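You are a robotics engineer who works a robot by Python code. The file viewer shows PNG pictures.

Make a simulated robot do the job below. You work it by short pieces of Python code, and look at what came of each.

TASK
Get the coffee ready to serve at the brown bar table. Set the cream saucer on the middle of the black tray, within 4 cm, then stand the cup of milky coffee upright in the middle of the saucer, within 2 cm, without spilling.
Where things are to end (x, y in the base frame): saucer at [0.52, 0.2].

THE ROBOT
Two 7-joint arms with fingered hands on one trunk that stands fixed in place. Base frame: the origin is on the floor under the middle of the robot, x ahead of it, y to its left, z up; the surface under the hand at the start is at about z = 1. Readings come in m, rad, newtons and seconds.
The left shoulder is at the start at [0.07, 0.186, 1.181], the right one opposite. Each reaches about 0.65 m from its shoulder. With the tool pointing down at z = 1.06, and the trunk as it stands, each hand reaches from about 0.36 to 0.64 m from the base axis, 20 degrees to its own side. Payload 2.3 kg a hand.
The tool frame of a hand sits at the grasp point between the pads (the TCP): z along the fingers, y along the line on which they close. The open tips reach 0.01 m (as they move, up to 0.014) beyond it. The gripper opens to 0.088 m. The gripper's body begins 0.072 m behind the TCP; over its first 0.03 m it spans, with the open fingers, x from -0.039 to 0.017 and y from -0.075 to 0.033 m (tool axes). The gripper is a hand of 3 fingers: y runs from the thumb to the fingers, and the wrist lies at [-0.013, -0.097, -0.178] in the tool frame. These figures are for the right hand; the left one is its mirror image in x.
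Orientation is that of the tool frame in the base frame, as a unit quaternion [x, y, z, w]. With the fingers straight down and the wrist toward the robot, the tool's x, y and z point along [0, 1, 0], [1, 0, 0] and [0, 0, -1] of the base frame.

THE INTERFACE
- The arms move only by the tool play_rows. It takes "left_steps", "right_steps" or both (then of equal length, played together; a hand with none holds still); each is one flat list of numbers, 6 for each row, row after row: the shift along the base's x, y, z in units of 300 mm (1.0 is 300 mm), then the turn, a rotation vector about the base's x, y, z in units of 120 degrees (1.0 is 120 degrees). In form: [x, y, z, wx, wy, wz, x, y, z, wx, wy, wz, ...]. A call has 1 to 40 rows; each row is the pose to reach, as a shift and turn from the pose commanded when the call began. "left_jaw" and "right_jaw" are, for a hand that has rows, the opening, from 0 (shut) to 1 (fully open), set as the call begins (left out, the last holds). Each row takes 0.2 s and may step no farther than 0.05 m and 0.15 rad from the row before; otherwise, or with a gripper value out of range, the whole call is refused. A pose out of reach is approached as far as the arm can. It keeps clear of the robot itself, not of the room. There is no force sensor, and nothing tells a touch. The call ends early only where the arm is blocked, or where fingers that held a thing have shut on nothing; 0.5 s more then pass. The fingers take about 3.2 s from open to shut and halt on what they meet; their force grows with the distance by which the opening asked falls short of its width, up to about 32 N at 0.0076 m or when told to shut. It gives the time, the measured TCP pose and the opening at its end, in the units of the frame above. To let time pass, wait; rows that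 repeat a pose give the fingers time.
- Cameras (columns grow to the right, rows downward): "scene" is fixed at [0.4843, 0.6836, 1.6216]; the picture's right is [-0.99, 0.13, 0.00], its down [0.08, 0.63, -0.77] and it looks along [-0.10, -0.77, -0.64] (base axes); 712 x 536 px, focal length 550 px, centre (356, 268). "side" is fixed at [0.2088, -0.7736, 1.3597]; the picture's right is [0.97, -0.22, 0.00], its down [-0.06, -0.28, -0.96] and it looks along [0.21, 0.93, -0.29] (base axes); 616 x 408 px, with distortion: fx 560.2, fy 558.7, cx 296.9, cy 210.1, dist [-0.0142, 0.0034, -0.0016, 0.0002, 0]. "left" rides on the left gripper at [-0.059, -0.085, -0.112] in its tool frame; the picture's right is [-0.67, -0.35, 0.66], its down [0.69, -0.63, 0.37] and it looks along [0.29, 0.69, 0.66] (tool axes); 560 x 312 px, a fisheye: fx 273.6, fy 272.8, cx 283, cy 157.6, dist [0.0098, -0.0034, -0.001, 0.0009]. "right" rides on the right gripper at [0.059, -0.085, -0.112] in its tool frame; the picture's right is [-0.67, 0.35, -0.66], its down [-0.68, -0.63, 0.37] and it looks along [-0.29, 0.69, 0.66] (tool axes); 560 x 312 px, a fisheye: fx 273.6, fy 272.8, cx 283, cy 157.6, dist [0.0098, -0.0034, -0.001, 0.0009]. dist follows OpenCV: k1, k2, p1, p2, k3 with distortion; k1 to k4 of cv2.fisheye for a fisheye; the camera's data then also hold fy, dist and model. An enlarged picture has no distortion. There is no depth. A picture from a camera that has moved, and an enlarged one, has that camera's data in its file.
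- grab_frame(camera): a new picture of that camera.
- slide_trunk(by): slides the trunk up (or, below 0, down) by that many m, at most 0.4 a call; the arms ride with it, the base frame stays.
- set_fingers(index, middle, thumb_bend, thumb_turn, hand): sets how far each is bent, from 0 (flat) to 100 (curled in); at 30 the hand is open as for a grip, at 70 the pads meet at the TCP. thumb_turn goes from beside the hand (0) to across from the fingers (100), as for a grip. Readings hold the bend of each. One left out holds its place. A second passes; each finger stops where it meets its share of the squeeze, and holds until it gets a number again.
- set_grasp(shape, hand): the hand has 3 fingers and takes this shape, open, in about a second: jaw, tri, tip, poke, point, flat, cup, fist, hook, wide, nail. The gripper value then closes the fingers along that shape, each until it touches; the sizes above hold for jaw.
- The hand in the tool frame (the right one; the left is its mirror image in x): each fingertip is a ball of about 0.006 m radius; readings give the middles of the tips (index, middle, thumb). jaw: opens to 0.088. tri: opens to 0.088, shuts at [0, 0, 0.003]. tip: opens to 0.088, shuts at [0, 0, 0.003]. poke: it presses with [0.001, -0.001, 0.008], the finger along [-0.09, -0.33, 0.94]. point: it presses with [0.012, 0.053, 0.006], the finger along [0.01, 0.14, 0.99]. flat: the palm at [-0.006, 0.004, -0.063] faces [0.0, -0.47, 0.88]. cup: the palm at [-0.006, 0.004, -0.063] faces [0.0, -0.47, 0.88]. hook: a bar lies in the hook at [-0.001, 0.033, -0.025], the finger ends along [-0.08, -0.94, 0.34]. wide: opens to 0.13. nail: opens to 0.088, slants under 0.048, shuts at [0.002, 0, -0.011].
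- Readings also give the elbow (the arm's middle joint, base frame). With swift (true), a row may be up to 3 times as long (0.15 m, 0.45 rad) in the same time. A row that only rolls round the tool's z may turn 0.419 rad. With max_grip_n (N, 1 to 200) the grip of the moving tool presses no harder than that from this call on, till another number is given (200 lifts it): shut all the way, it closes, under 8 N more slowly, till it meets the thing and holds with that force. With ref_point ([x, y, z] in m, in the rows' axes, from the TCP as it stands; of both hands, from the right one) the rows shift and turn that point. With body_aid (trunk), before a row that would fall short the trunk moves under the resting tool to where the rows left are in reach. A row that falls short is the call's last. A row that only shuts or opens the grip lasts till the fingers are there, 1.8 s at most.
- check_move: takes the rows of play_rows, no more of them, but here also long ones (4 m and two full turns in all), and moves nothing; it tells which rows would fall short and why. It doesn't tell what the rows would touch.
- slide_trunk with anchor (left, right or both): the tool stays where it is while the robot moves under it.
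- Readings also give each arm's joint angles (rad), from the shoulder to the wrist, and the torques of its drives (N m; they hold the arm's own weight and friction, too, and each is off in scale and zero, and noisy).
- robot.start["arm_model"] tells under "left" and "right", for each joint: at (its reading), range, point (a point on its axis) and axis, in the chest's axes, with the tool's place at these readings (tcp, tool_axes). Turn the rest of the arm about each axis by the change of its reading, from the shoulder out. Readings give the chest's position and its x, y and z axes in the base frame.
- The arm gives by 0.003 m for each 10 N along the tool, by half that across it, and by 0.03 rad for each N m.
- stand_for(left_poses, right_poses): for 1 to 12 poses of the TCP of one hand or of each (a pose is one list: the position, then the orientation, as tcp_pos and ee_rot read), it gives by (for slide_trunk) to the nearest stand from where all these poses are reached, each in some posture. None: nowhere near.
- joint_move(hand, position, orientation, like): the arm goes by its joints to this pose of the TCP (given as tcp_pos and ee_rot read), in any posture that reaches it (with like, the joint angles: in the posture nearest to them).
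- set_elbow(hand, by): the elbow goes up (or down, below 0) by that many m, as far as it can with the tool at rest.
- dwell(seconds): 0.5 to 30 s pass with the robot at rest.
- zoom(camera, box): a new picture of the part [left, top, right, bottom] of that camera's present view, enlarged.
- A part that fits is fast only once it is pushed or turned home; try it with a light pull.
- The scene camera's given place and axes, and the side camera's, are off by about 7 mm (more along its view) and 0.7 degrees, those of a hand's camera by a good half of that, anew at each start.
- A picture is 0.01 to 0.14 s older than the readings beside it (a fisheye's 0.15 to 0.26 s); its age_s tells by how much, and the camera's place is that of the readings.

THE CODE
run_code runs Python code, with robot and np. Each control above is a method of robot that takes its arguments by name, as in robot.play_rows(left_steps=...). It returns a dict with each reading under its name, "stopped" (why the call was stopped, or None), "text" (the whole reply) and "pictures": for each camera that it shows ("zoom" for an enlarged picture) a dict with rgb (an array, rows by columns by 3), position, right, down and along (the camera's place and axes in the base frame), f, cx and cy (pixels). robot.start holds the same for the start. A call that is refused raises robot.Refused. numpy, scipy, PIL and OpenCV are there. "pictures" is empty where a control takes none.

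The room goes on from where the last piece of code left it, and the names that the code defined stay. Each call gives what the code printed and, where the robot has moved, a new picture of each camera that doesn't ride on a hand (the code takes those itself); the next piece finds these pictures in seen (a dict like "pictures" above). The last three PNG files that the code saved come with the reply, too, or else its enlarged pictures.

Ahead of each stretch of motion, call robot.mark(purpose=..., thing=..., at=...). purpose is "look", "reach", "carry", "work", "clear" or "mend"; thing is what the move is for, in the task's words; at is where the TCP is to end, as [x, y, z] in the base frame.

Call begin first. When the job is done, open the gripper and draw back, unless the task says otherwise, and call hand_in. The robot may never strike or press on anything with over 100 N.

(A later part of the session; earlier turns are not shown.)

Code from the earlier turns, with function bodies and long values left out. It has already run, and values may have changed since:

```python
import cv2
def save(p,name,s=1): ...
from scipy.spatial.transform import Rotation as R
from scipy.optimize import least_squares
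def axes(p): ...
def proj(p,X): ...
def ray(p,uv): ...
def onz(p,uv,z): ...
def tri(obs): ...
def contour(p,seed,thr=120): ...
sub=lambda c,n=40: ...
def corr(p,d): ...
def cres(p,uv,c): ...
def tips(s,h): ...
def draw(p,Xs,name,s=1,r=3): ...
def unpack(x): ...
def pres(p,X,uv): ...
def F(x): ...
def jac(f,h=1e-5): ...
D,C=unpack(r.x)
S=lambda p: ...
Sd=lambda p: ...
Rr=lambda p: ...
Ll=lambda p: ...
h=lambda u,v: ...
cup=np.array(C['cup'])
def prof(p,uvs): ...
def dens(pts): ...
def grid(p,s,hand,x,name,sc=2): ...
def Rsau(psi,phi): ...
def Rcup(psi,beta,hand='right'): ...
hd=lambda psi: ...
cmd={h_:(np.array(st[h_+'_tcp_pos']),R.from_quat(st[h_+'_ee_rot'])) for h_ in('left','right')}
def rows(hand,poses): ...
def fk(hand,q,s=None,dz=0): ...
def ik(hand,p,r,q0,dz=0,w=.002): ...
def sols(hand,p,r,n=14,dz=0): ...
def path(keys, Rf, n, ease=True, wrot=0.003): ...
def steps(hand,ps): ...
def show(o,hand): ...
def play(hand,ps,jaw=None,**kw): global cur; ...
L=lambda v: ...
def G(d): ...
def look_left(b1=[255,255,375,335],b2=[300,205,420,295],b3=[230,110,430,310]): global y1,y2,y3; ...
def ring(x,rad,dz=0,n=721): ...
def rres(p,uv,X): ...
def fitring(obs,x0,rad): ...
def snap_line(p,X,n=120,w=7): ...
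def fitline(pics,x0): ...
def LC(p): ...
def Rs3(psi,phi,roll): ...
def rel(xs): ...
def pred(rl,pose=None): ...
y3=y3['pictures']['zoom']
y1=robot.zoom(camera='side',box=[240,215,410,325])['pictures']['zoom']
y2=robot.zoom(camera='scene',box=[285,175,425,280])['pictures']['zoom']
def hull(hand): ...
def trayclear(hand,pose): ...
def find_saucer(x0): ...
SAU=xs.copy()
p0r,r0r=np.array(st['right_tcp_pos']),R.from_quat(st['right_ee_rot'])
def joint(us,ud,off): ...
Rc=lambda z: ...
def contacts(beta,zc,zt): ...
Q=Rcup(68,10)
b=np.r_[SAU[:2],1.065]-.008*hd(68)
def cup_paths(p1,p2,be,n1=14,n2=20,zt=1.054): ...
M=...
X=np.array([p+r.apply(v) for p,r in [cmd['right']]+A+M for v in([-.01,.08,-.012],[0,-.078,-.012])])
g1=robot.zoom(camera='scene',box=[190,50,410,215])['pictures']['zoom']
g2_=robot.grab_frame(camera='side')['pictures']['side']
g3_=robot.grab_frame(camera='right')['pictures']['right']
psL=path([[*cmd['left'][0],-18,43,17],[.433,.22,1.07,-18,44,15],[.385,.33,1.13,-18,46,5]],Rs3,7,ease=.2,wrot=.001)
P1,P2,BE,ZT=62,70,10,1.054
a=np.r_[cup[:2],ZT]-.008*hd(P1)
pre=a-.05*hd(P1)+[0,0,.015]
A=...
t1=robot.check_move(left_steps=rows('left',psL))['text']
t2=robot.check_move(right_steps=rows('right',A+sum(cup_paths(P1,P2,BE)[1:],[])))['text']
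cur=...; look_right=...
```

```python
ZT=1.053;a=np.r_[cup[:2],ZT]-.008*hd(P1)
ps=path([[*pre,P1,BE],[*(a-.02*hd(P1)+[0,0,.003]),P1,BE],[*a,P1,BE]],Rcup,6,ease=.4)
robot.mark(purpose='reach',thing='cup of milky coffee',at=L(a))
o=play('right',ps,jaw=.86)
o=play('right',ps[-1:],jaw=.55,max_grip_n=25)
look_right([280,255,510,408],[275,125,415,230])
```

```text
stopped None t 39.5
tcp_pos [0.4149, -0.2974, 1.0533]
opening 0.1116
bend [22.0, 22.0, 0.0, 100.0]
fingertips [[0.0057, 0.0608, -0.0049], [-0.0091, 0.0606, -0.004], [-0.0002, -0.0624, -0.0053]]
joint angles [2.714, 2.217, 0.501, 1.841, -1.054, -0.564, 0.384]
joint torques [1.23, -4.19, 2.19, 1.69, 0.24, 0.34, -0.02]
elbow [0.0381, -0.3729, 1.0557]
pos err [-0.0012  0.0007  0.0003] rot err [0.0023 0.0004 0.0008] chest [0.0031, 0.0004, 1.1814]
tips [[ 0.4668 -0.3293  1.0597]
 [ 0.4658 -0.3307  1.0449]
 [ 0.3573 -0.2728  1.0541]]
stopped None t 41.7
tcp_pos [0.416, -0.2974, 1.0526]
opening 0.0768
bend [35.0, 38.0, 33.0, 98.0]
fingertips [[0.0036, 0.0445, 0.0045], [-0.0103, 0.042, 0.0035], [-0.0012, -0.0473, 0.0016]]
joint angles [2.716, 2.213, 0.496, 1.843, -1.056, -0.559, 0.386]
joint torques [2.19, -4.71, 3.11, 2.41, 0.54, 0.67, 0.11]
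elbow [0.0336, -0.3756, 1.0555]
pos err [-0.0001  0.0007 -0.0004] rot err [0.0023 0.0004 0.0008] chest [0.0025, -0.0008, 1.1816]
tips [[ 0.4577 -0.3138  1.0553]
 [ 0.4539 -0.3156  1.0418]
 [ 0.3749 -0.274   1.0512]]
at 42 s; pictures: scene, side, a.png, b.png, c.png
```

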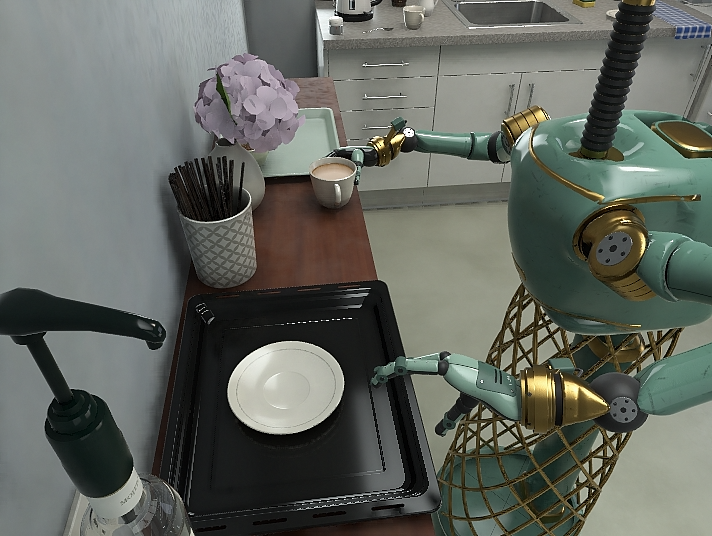

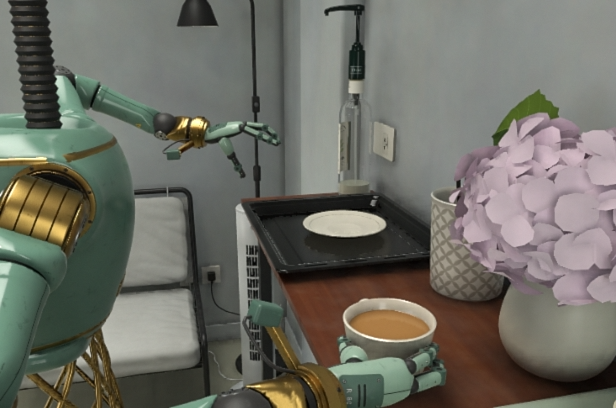

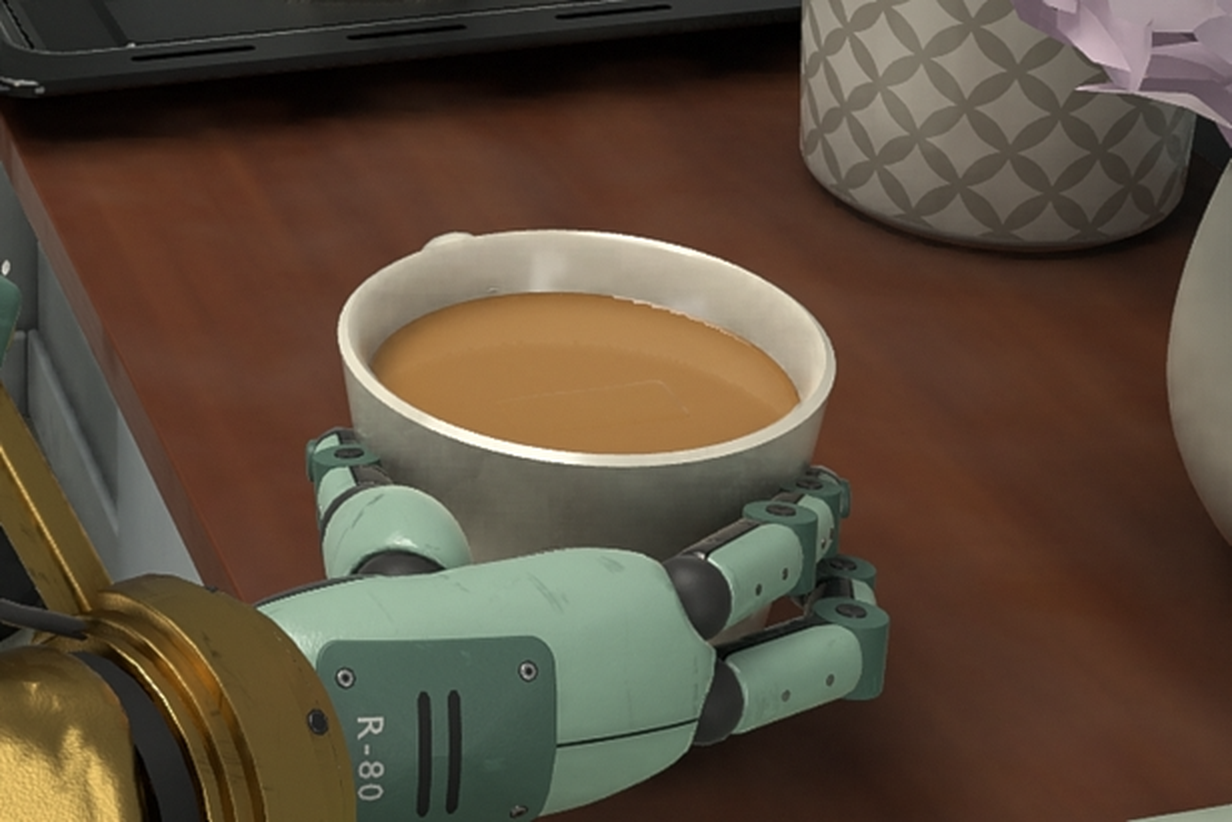

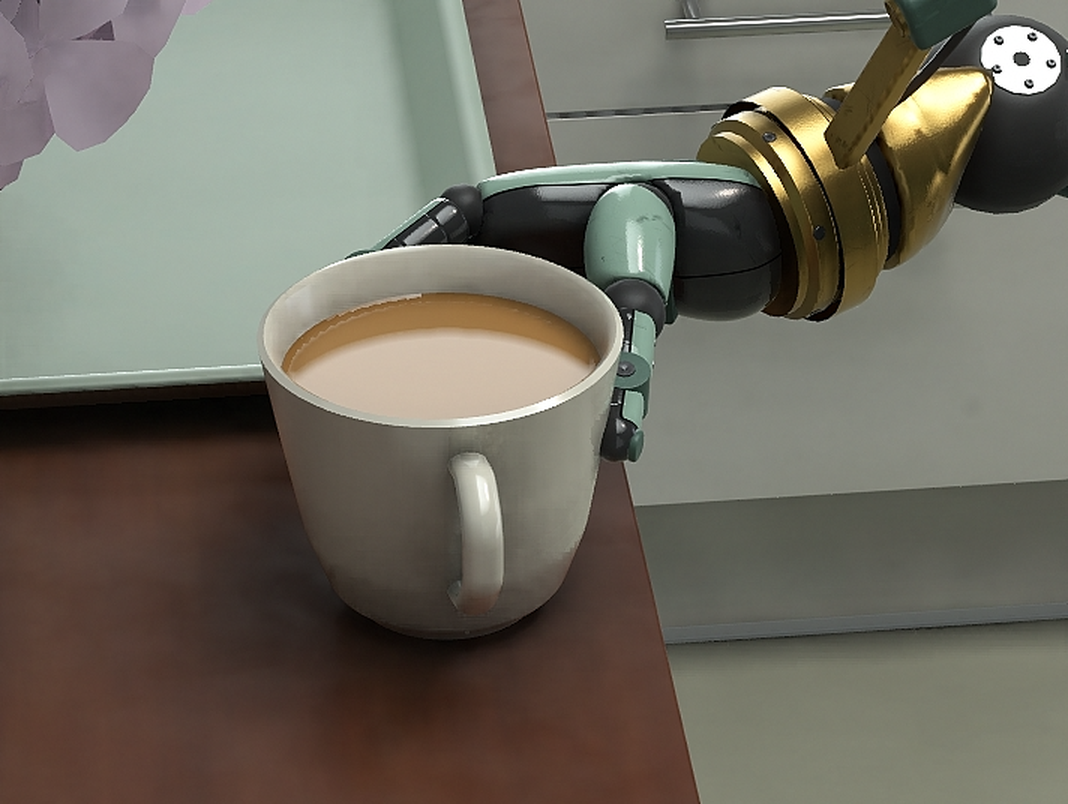

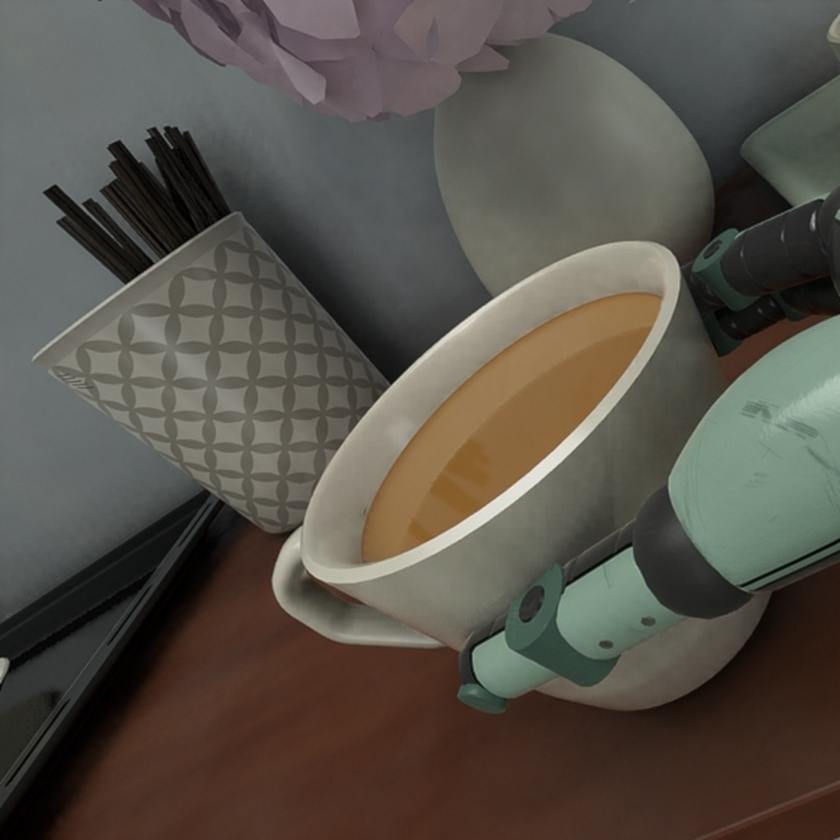

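```python
RC=cup[3]
def RCm(p):
    Q=R.from_quat(cur['right_ee_rot'])*r0r.inv();return corr(p,np.r_[Q.apply(D['right'][:3]),Q.apply(D['right'][3:])])
xc=fitring([(Sd(y1),np.array([(338,330),(400,260),(560,229),(750,272),(835,365),(780,437),(610,466),(420,424)])/2),
            (S(y2),np.array([(258,342),(320,270),(440,244),(570,269),(623,330),(570,400),(440,428),(320,408)])/1.5)],[*cup[:3],0,0],RC)
def relr(x):
    p,r=cmd['right'];return r.inv().apply(x[:3]-p),r.inv().apply(R.from_rotvec([x[3],x[4],0]).apply([0,0,1]))
rc0=relr(xc);print(rc0);y3_0=y3
robot.mark(purpose='carry',thing='cup of milky coffee',at=L(np.r_[SAU[:2],ZT+.011]-.012*hd(P2)))
o=play('right',path([[*a,P1,BE],[*(a+[0,0,.010]),P1,BE]],Rcup,4,ease=.5))
look_right([280,255,510,408],[275,125,415,230])
save(((y3['rgb'].astype(int)+y3_0['rgb'])//2).astype(np.uint8),'c.png',1.5)
```

```text
centre [ 0.4197 -0.2849  1.0814] tilt deg 0.1 toward 56.0 res mm 0.22
(array([ 0.0303, -0.003 ,  0.0083]), array([ 0.9851,  0.0002, -0.172 ]))
stopped None t 43.9
tcp_pos [0.4143, -0.298, 1.0628]
opening 0.0768
bend [35.0, 37.0, 33.0, 99.0]
fingertips [[0.0036, 0.0445, 0.0045], [-0.0103, 0.042, 0.0035], [-0.0012, -0.0473, 0.0016]]
joint angles [2.679, 2.19, 0.538, 1.869, -1.052, -0.552, 0.421]
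joint torques [2.78, -4.59, 3.72, 2.45, 0.85, 0.8, 0.14]
elbow [0.0339, -0.3793, 1.0608]
pos err [-0.0018  0.0001 -0.0002] rot err [0.0023 0.0004 0.0008] chest [0.0029, -0.0011, 1.1814]
tips [[ 0.456  -0.3144  1.0655]
 [ 0.4522 -0.3162  1.052 ]
 [ 0.3732 -0.2746  1.0614]]
at 45 s; pictures: scene, side, a.png, b.png, c.png
```

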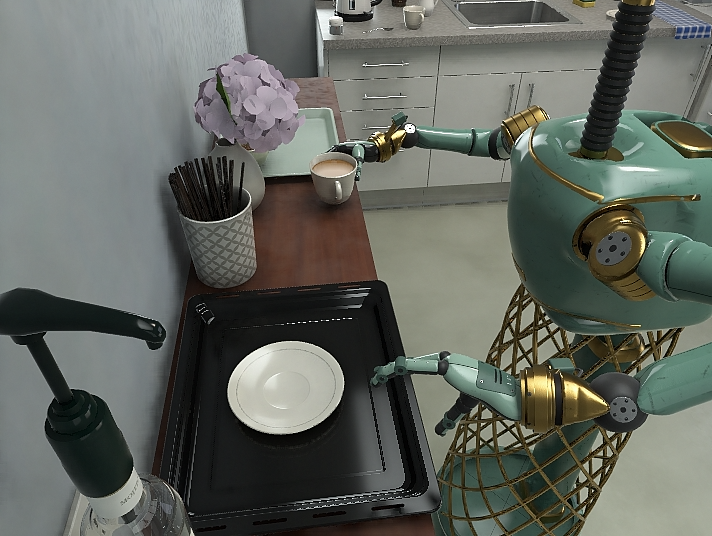

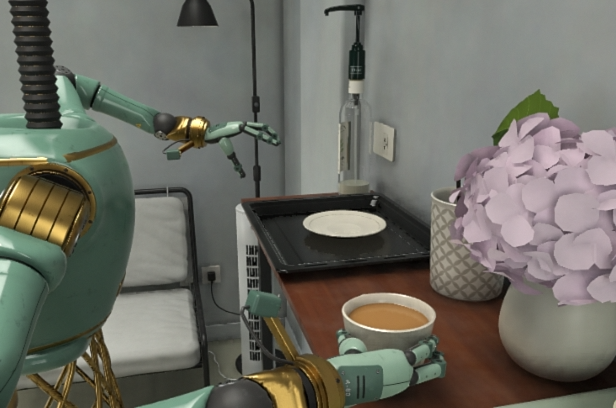

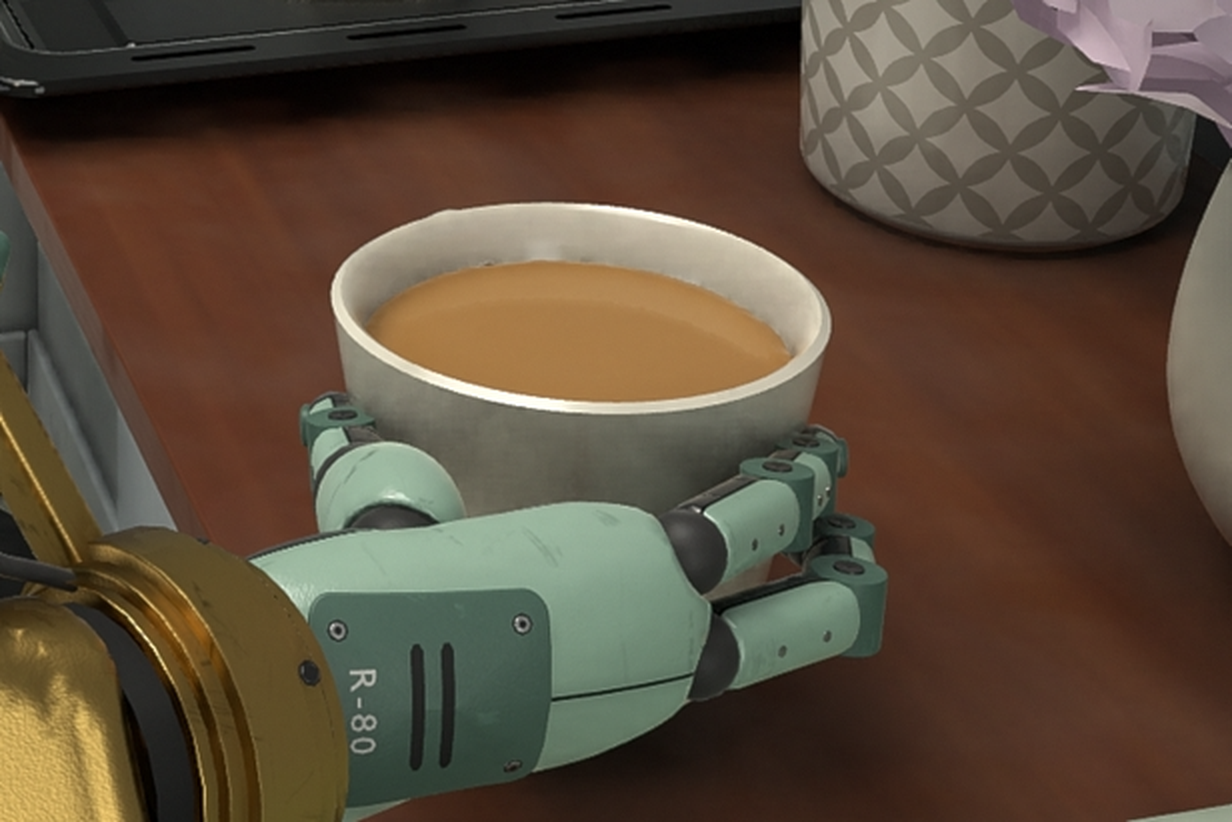

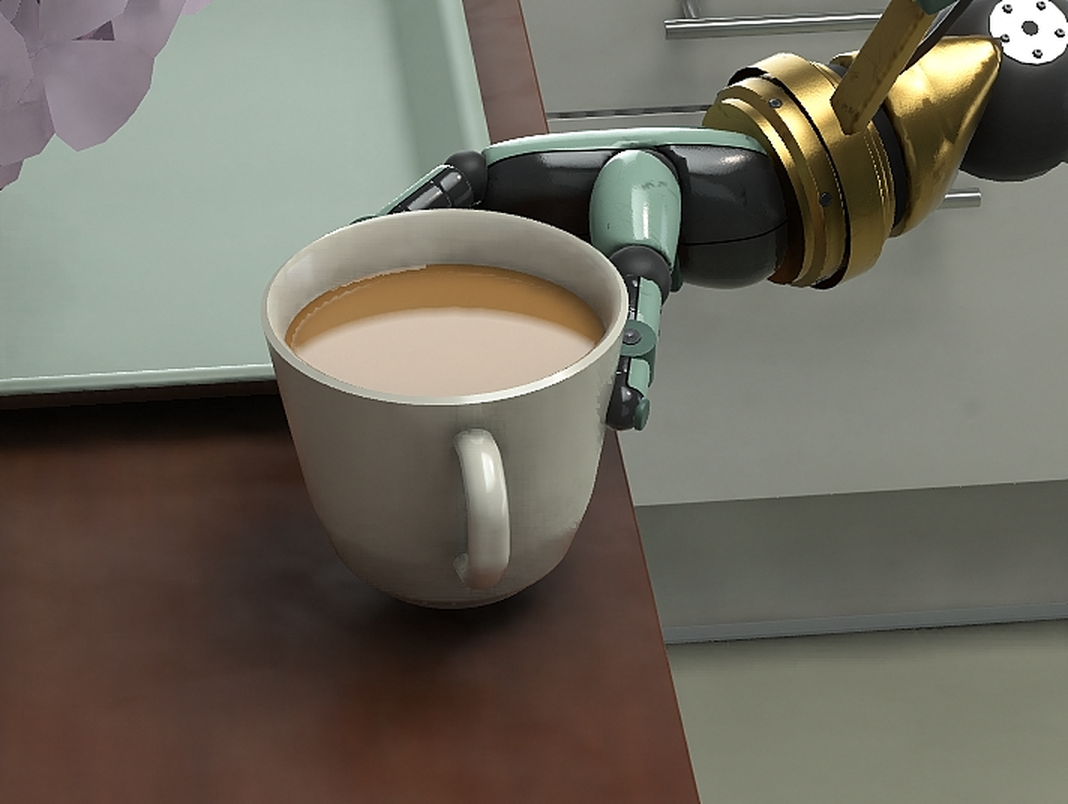

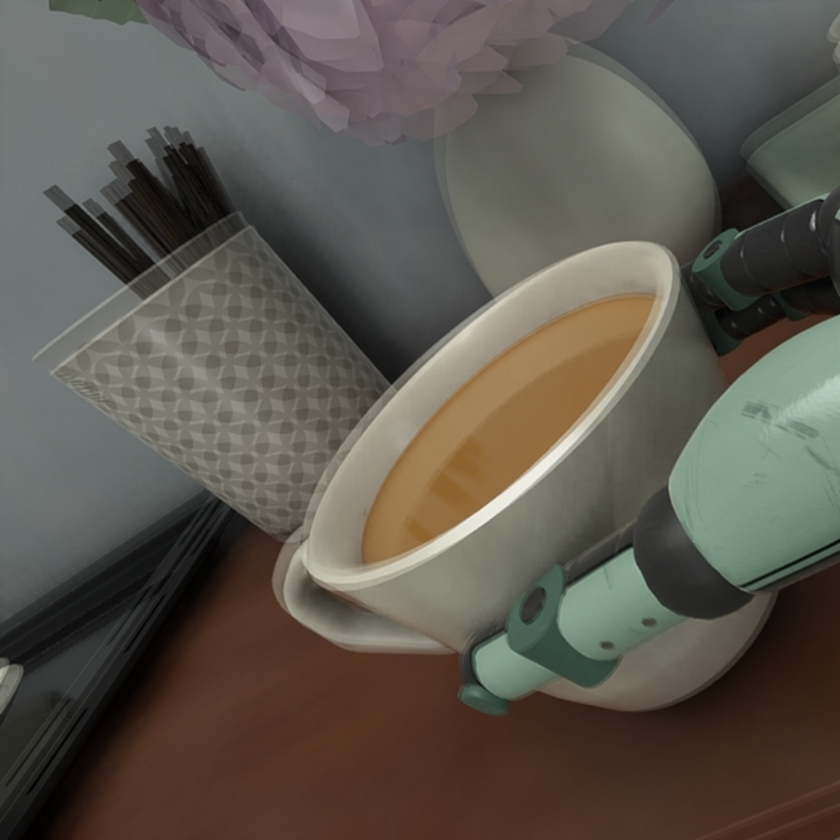

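```python
xc=fitring([(Sd(y1),np.array([(331,293),(400,226),(560,203),(750,241),(831,322),(770,389),(600,413),(420,379)])/2),
            (S(y2),np.array([(262,312),(320,238),(450,209),(570,234),(629,303),(570,379),(440,405),(320,380)])/1.5)],xc,RC)
rc1=relr(xc);print(rc1)
y3_1=y3;zz=robot.zoom(camera='right',box=[100,50,360,310]);y3=zz['pictures']['zoom'];print(zz['text'])
dd=np.abs(cv2.GaussianBlur(y3['rgb'].astype(float)-y3_1['rgb'],(0,0),1));print(dd.max())
save(np.clip(dd*8,0,255).astype(np.uint8),'a.png',1.5);save(y3,'b.png',1.5)
```

```text
centre [ 0.4182 -0.2847  1.09  ] tilt deg 2.5 toward 84.0 res mm 0.18
(array([ 0.0288, -0.0044,  0.008 ]), array([ 0.9909, -0.0164, -0.1336]))
1.64 times; it has an f, cx and cy of its own
9.005706334860992
at 45 s; pictures: a.png, b.png
```

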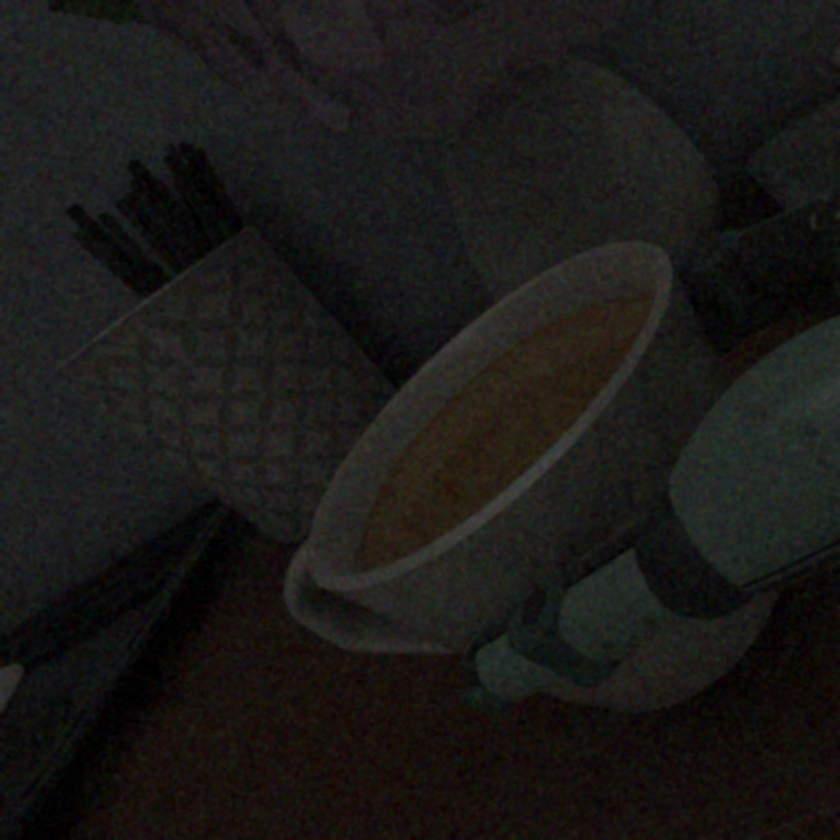

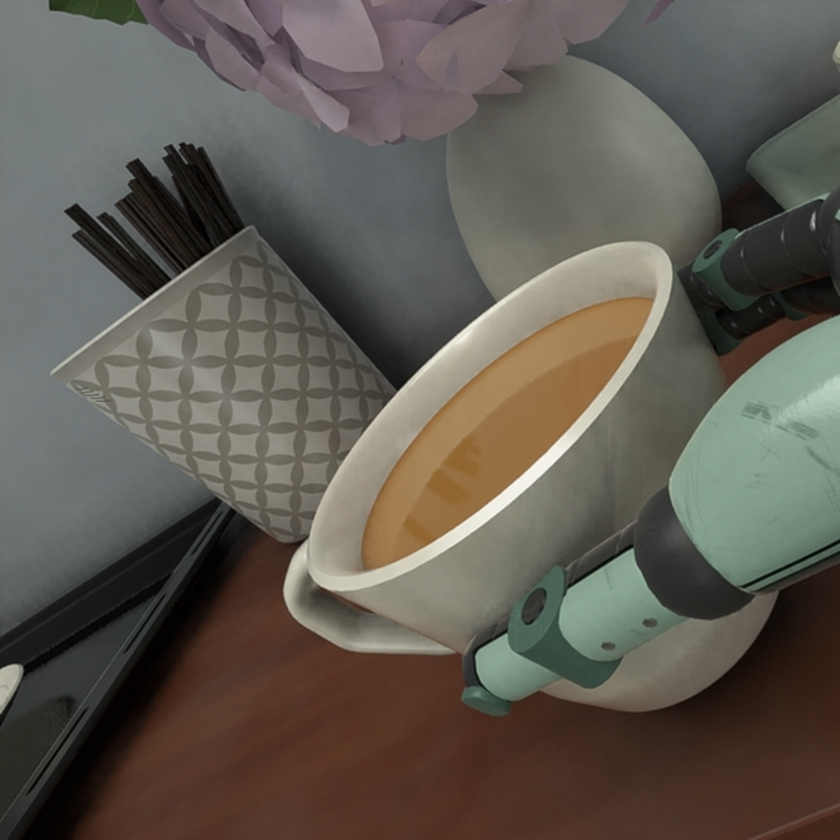

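```python
def Rc3(psi,beta,roll): return R.from_rotvec(np.radians(roll)*hd(psi))*Rcup(psi,beta)
lv=least_squares(lambda v:Rc3(P2,*v).apply(rc1[1])[:2],[8,0]).x;print(lv)
Qe=Rc3(P2,*lv);WELL=1.0105
b=np.r_[SAU[:2],WELL+.0814]-Qe.apply(rc1[0]);print(b)
ps=path([[*cmd['right'][0],P1,BE,0],[.414,-.275,1.080,P1,*lv],[.419,-.19,1.098,63,*lv],[.44,-.07,1.112,65,*lv],[.483,.08,1.112,68,*lv],[*(b+[-.009,-.026,.040]),69.5,*lv],[*(b+[0,0,.014]),P2,*lv]],Rc3,34,ease=.35,wrot=.001)
Pp=np.array([cmd['right'][0]]*2+[p for p,_ in ps]+[ps[-1][0]]);print('max acc',np.linalg.norm(np.diff(Pp,2,axis=0),axis=1).max()/.04,steps('right',ps))
print(min(trayclear('right',q) for q in ps),trayclear('right',(b,Qe)))
t=robot.check_move(right_steps=rows('right',ps+[(b-[0,0,.004],Qe),(b-.06*hd(P2)+[0,0,.03],Qe)]))['text'];print(t)
if t.startswith('every'):
    robot.mark(purpose='carry',thing='cup of milky coffee',at=L(b))
    o=play('right',ps)
    look_right([270,150,420,250],[195,290,395,440])
```

```text
[7.6773 0.9379]
[0.5254 0.1862 1.0643]
max acc 0.11282766347336332 (np.float64(0.020633080090470008), 0.014557265838819363)
0.0345 0.022
every row is in reach
right fingertips at the last pose, as now bent (base frame): [[0.546, 0.119, 1.097], [0.543, 0.117, 1.083], [0.46, 0.148, 1.094]]
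stopped None t 52.2
tcp_pos [0.5246, 0.1865, 1.0789]
opening 0.0761
bend [36.0, 38.0, 33.0, 98.0]
fingertips [[0.0038, 0.0423, 0.0032], [-0.0097, 0.0408, 0.0041], [-0.0016, -0.0481, 0.0021]]
joint angles [1.506, -0.103, 1.244, 1.211, -0.129, 0.756, 0.286]
joint torques [8.07, -0.7, 3.56, -0.7, -0.9, 0.5, 0.19]
elbow [0.2937, -0.1385, 1.1585]
pos err [-0.0008  0.0003  0.0006] rot err [ 0.0017  0.0043 -0.0031] chest [0.0064, 0.0041, 1.18]
tips [[0.5656 0.1753 1.0814]
 [0.5636 0.1751 1.0679]
 [0.4801 0.2049 1.078 ]]
at 54 s; pictures: scene, side, a.png, b.png, c.png
```

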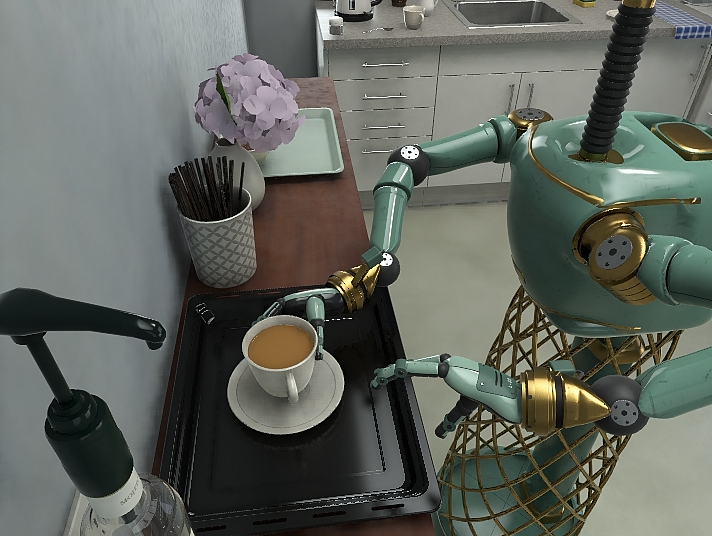

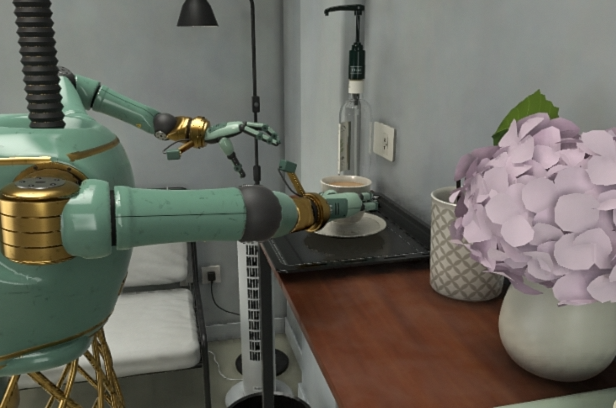

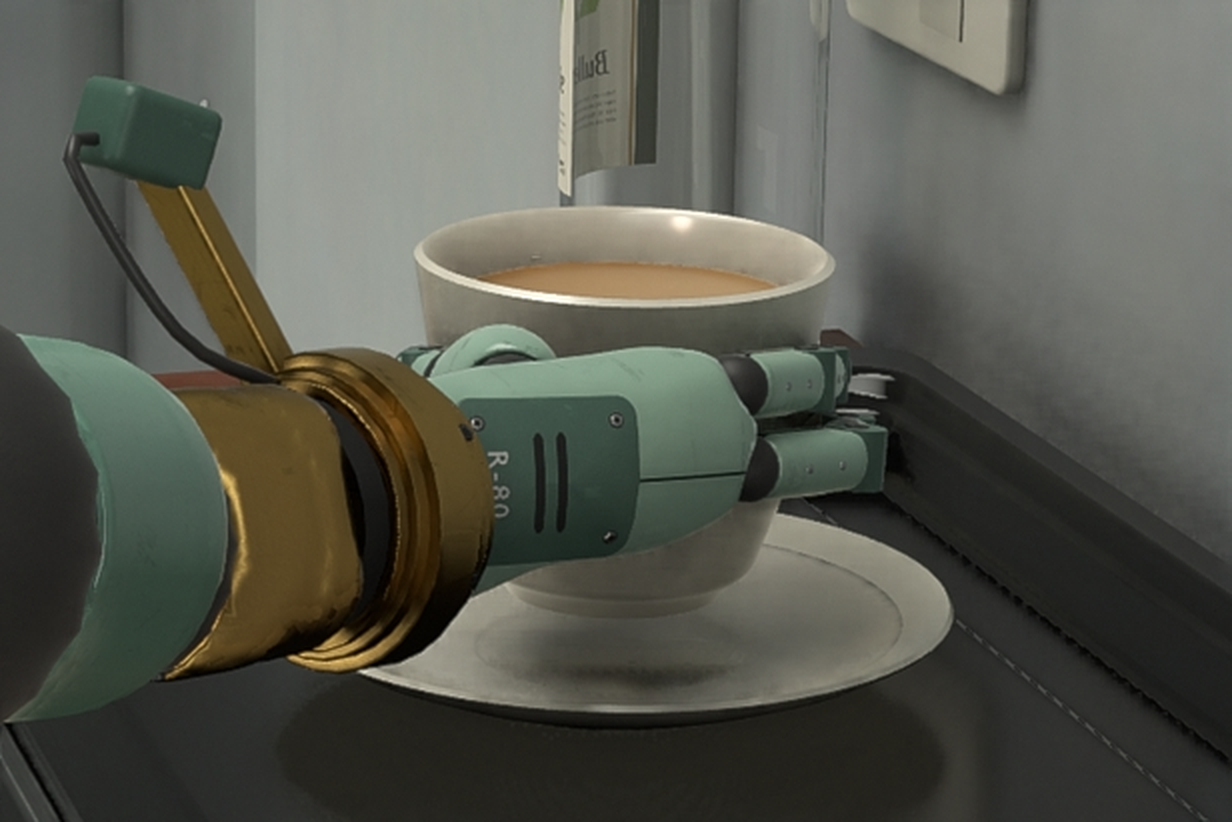

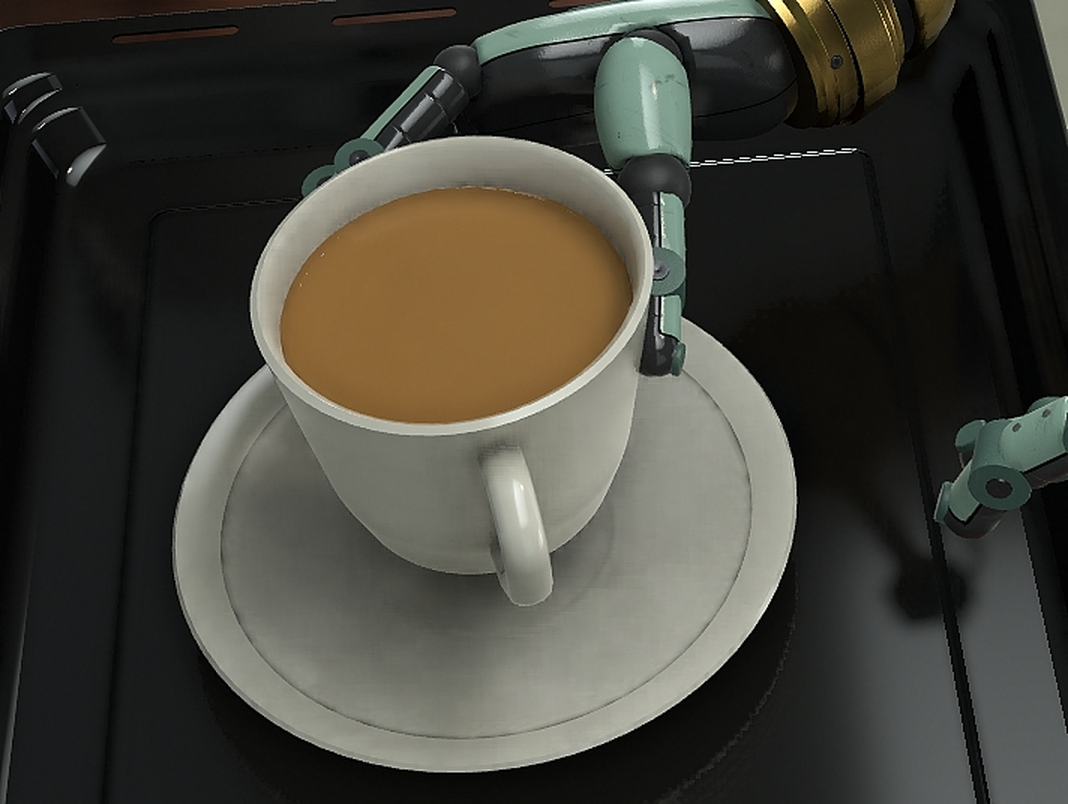

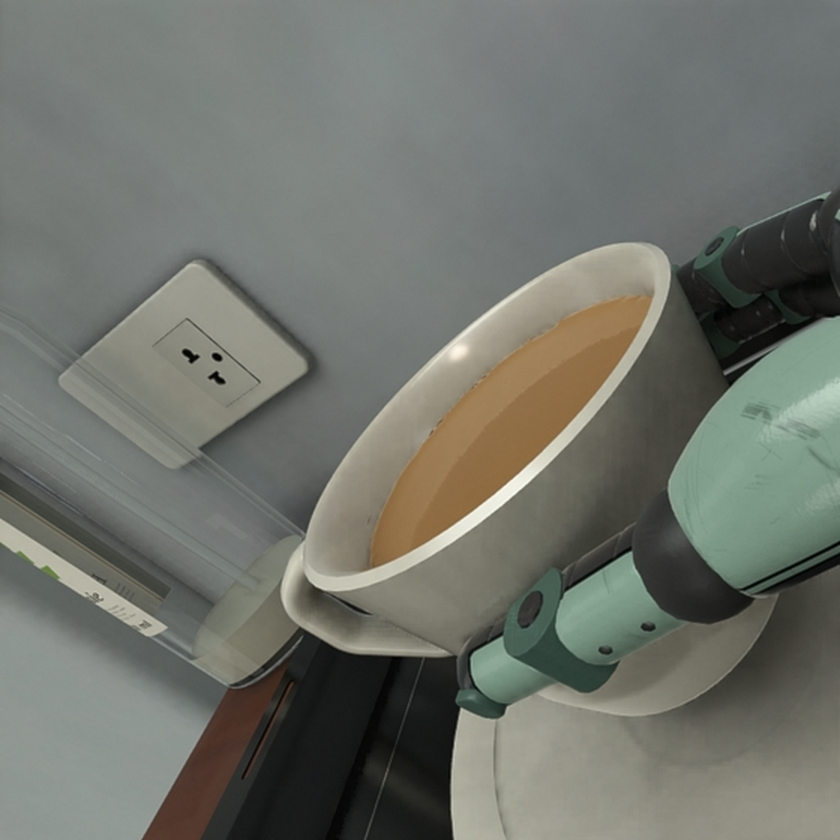

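```python
xc=fitring([(Sd(y1),np.array([(415,253),(480,218),(610,206),(760,222),(835,264),(780,296),(640,308),(480,291)])/2),
            (S(y2),np.array([(250,305),(310,194),(470,135),(600,173),(654,270),(590,378),(430,436),(300,398)])/1.5)],[*SAU[:2],1.106,0,0],RC)
foot=xc[:3]+R.from_rotvec([xc[3],xc[4],0]).apply([0,0,-.0814]);print('foot',foot,'saucer',SAU[:2])
off=np.r_[SAU[:2]-foot[:2],WELL-foot[2]];print(off)
if np.abs(off[:2]).max()<.008 and -.02<off[2]<-.008:
    b=cmd['right'][0]+off-[0,0,.001];y3_2=y3
    robot.mark(purpose='carry',thing='cup of milky coffee',at=L(b))
    o=play('right',path([[*cmd['right'][0],P2,*lv],[*b,P2,*lv]],Rc3,7,ease=.5))
    look_right([270,150,420,250],[195,290,395,440])
    save(((y3['rgb'].astype(int)+y3_2['rgb'])//2).astype(np.uint8),'c.png',1.5)
```

```text
centre [0.5274 0.1976 1.107 ] tilt deg 1.0 toward -14.0 res mm 0.33
foot [0.526  0.1979 1.0256] saucer [0.5257 0.1986]
[-0.0004  0.0007 -0.0151]
stopped None t 56.2
tcp_pos [0.5225, 0.1862, 1.0631]
opening 0.0784
bend [36.0, 38.0, 33.0, 98.0]
fingertips [[0.0038, 0.0433, 0.0041], [-0.0097, 0.0408, 0.0041], [-0.0016, -0.0481, 0.0021]]
joint angles [1.459, -0.113, 1.232, 1.185, -0.188, 0.757, 0.319]
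joint torques [8.0, -0.53, 3.47, -0.44, -0.81, 0.58, 0.15]
elbow [0.2918, -0.1372, 1.1452]
pos err [-0.0025 -0.0007  0.0009] rot err [ 0.0017  0.0043 -0.0031] chest [0.0063, 0.0041, 1.18]
tips [[0.5648 0.1755 1.0654]
 [0.5615 0.1748 1.0521]
 [0.478  0.2046 1.0622]]
at 58 s; pictures: scene, side, a.png, b.png, c.png
```

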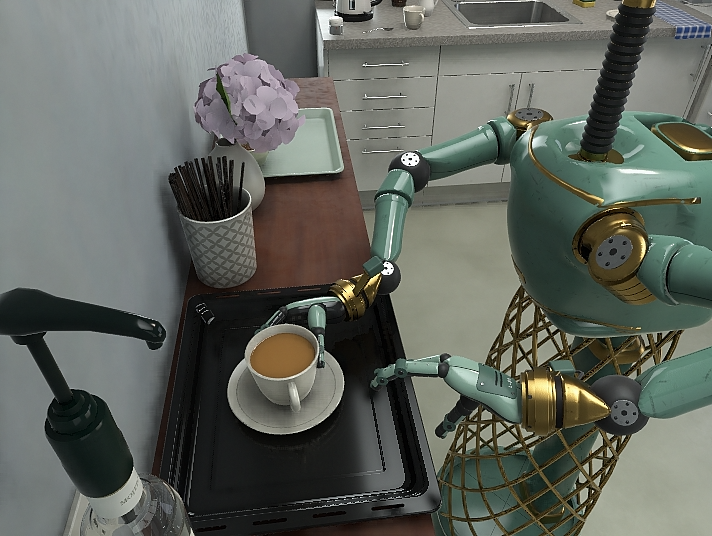

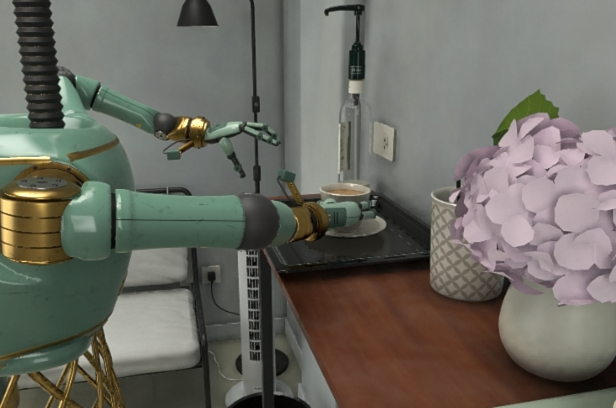

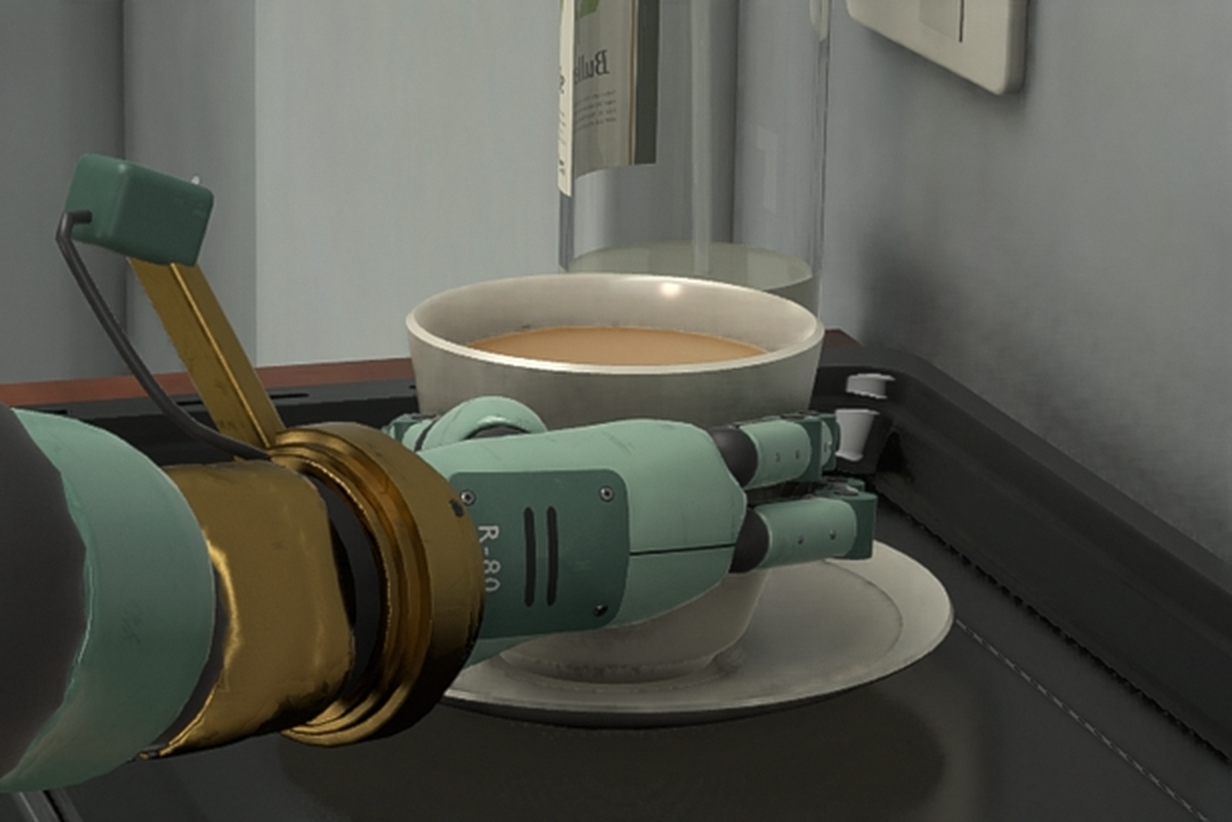

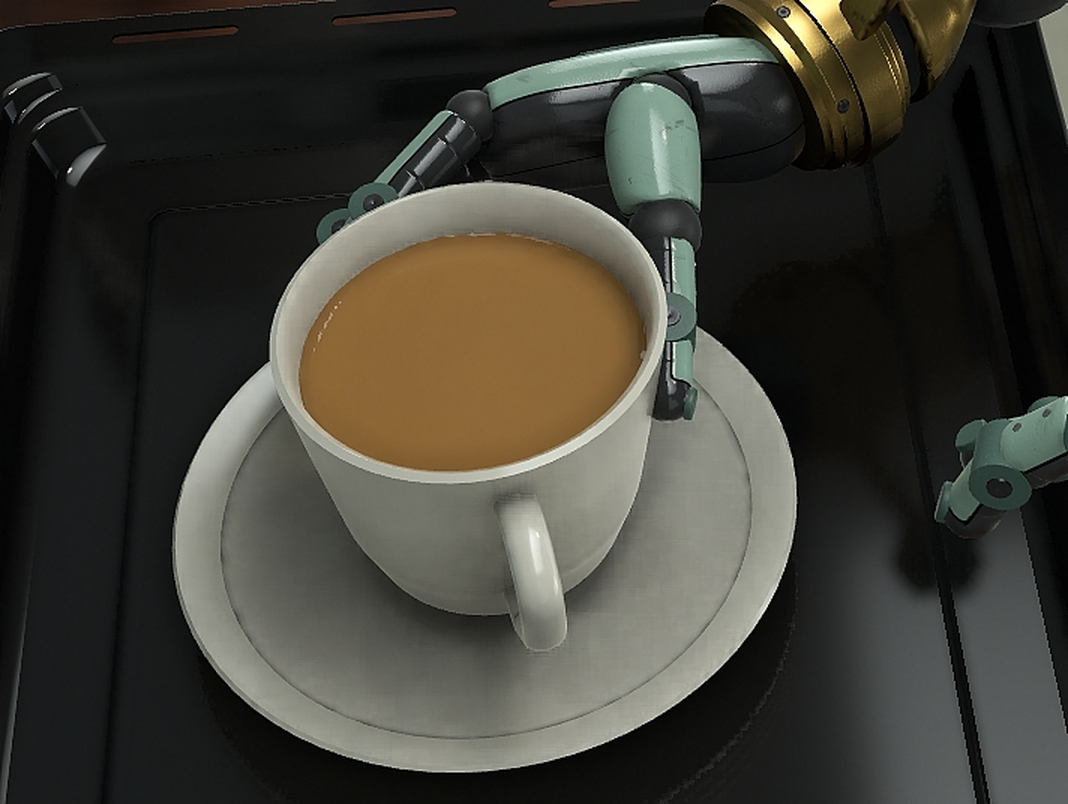

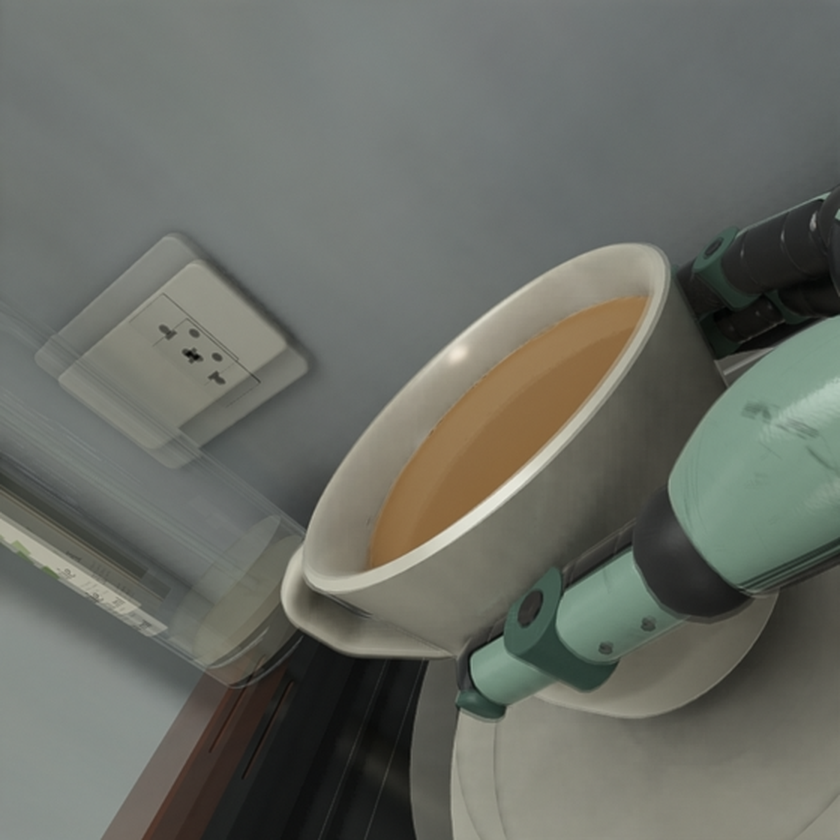

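```python
xc=fitring([(Sd(y1),np.array([(406,321),(470,286),(600,273),(750,290),(824,331),(770,363),(630,375),(470,358)])/2),
            (S(y2),np.array([(270,350),(330,238),(485,181),(615,219),(667,315),(605,423),(445,483),(320,446)])/1.5)],xc,RC)
print(relr(xc),xc[2]-.0814)
q1=robot.zoom(camera='side',box=[305,200,395,260])['pictures']['zoom'];save((255*(q1['rgb']/255.)**.7).astype(np.uint8),'a.png',2)
q2=robot.zoom(camera='right',box=[240,205,345,310])['pictures']['zoom'];save((255*(q2['rgb']/255.)**.7).astype(np.uint8),'b.png',1.5)
q3=robot.grab_frame(camera='left')['pictures']['left'];u=proj(q3,[*SAU[:2],1.03])[0];print(u)
q3=robot.zoom(camera='left',box=[int(u[0]-60),int(max(0,u[1]-60)),int(min(560,u[0]+60)),int(min(312,u[1]+60))])['pictures']['zoom'];save(q3,'c.png',1.5)
```

```text
centre [0.5251 0.1981 1.0912] tilt deg 1.4 toward 13.0 res mm 0.41
(array([ 0.0301, -0.0042,  0.0066]), array([ 0.9927,  0.004 , -0.1202])) 1.0097680340276918
[424.8011 153.1733]
at 58 s; pictures: a.png, b.png, c.png
```

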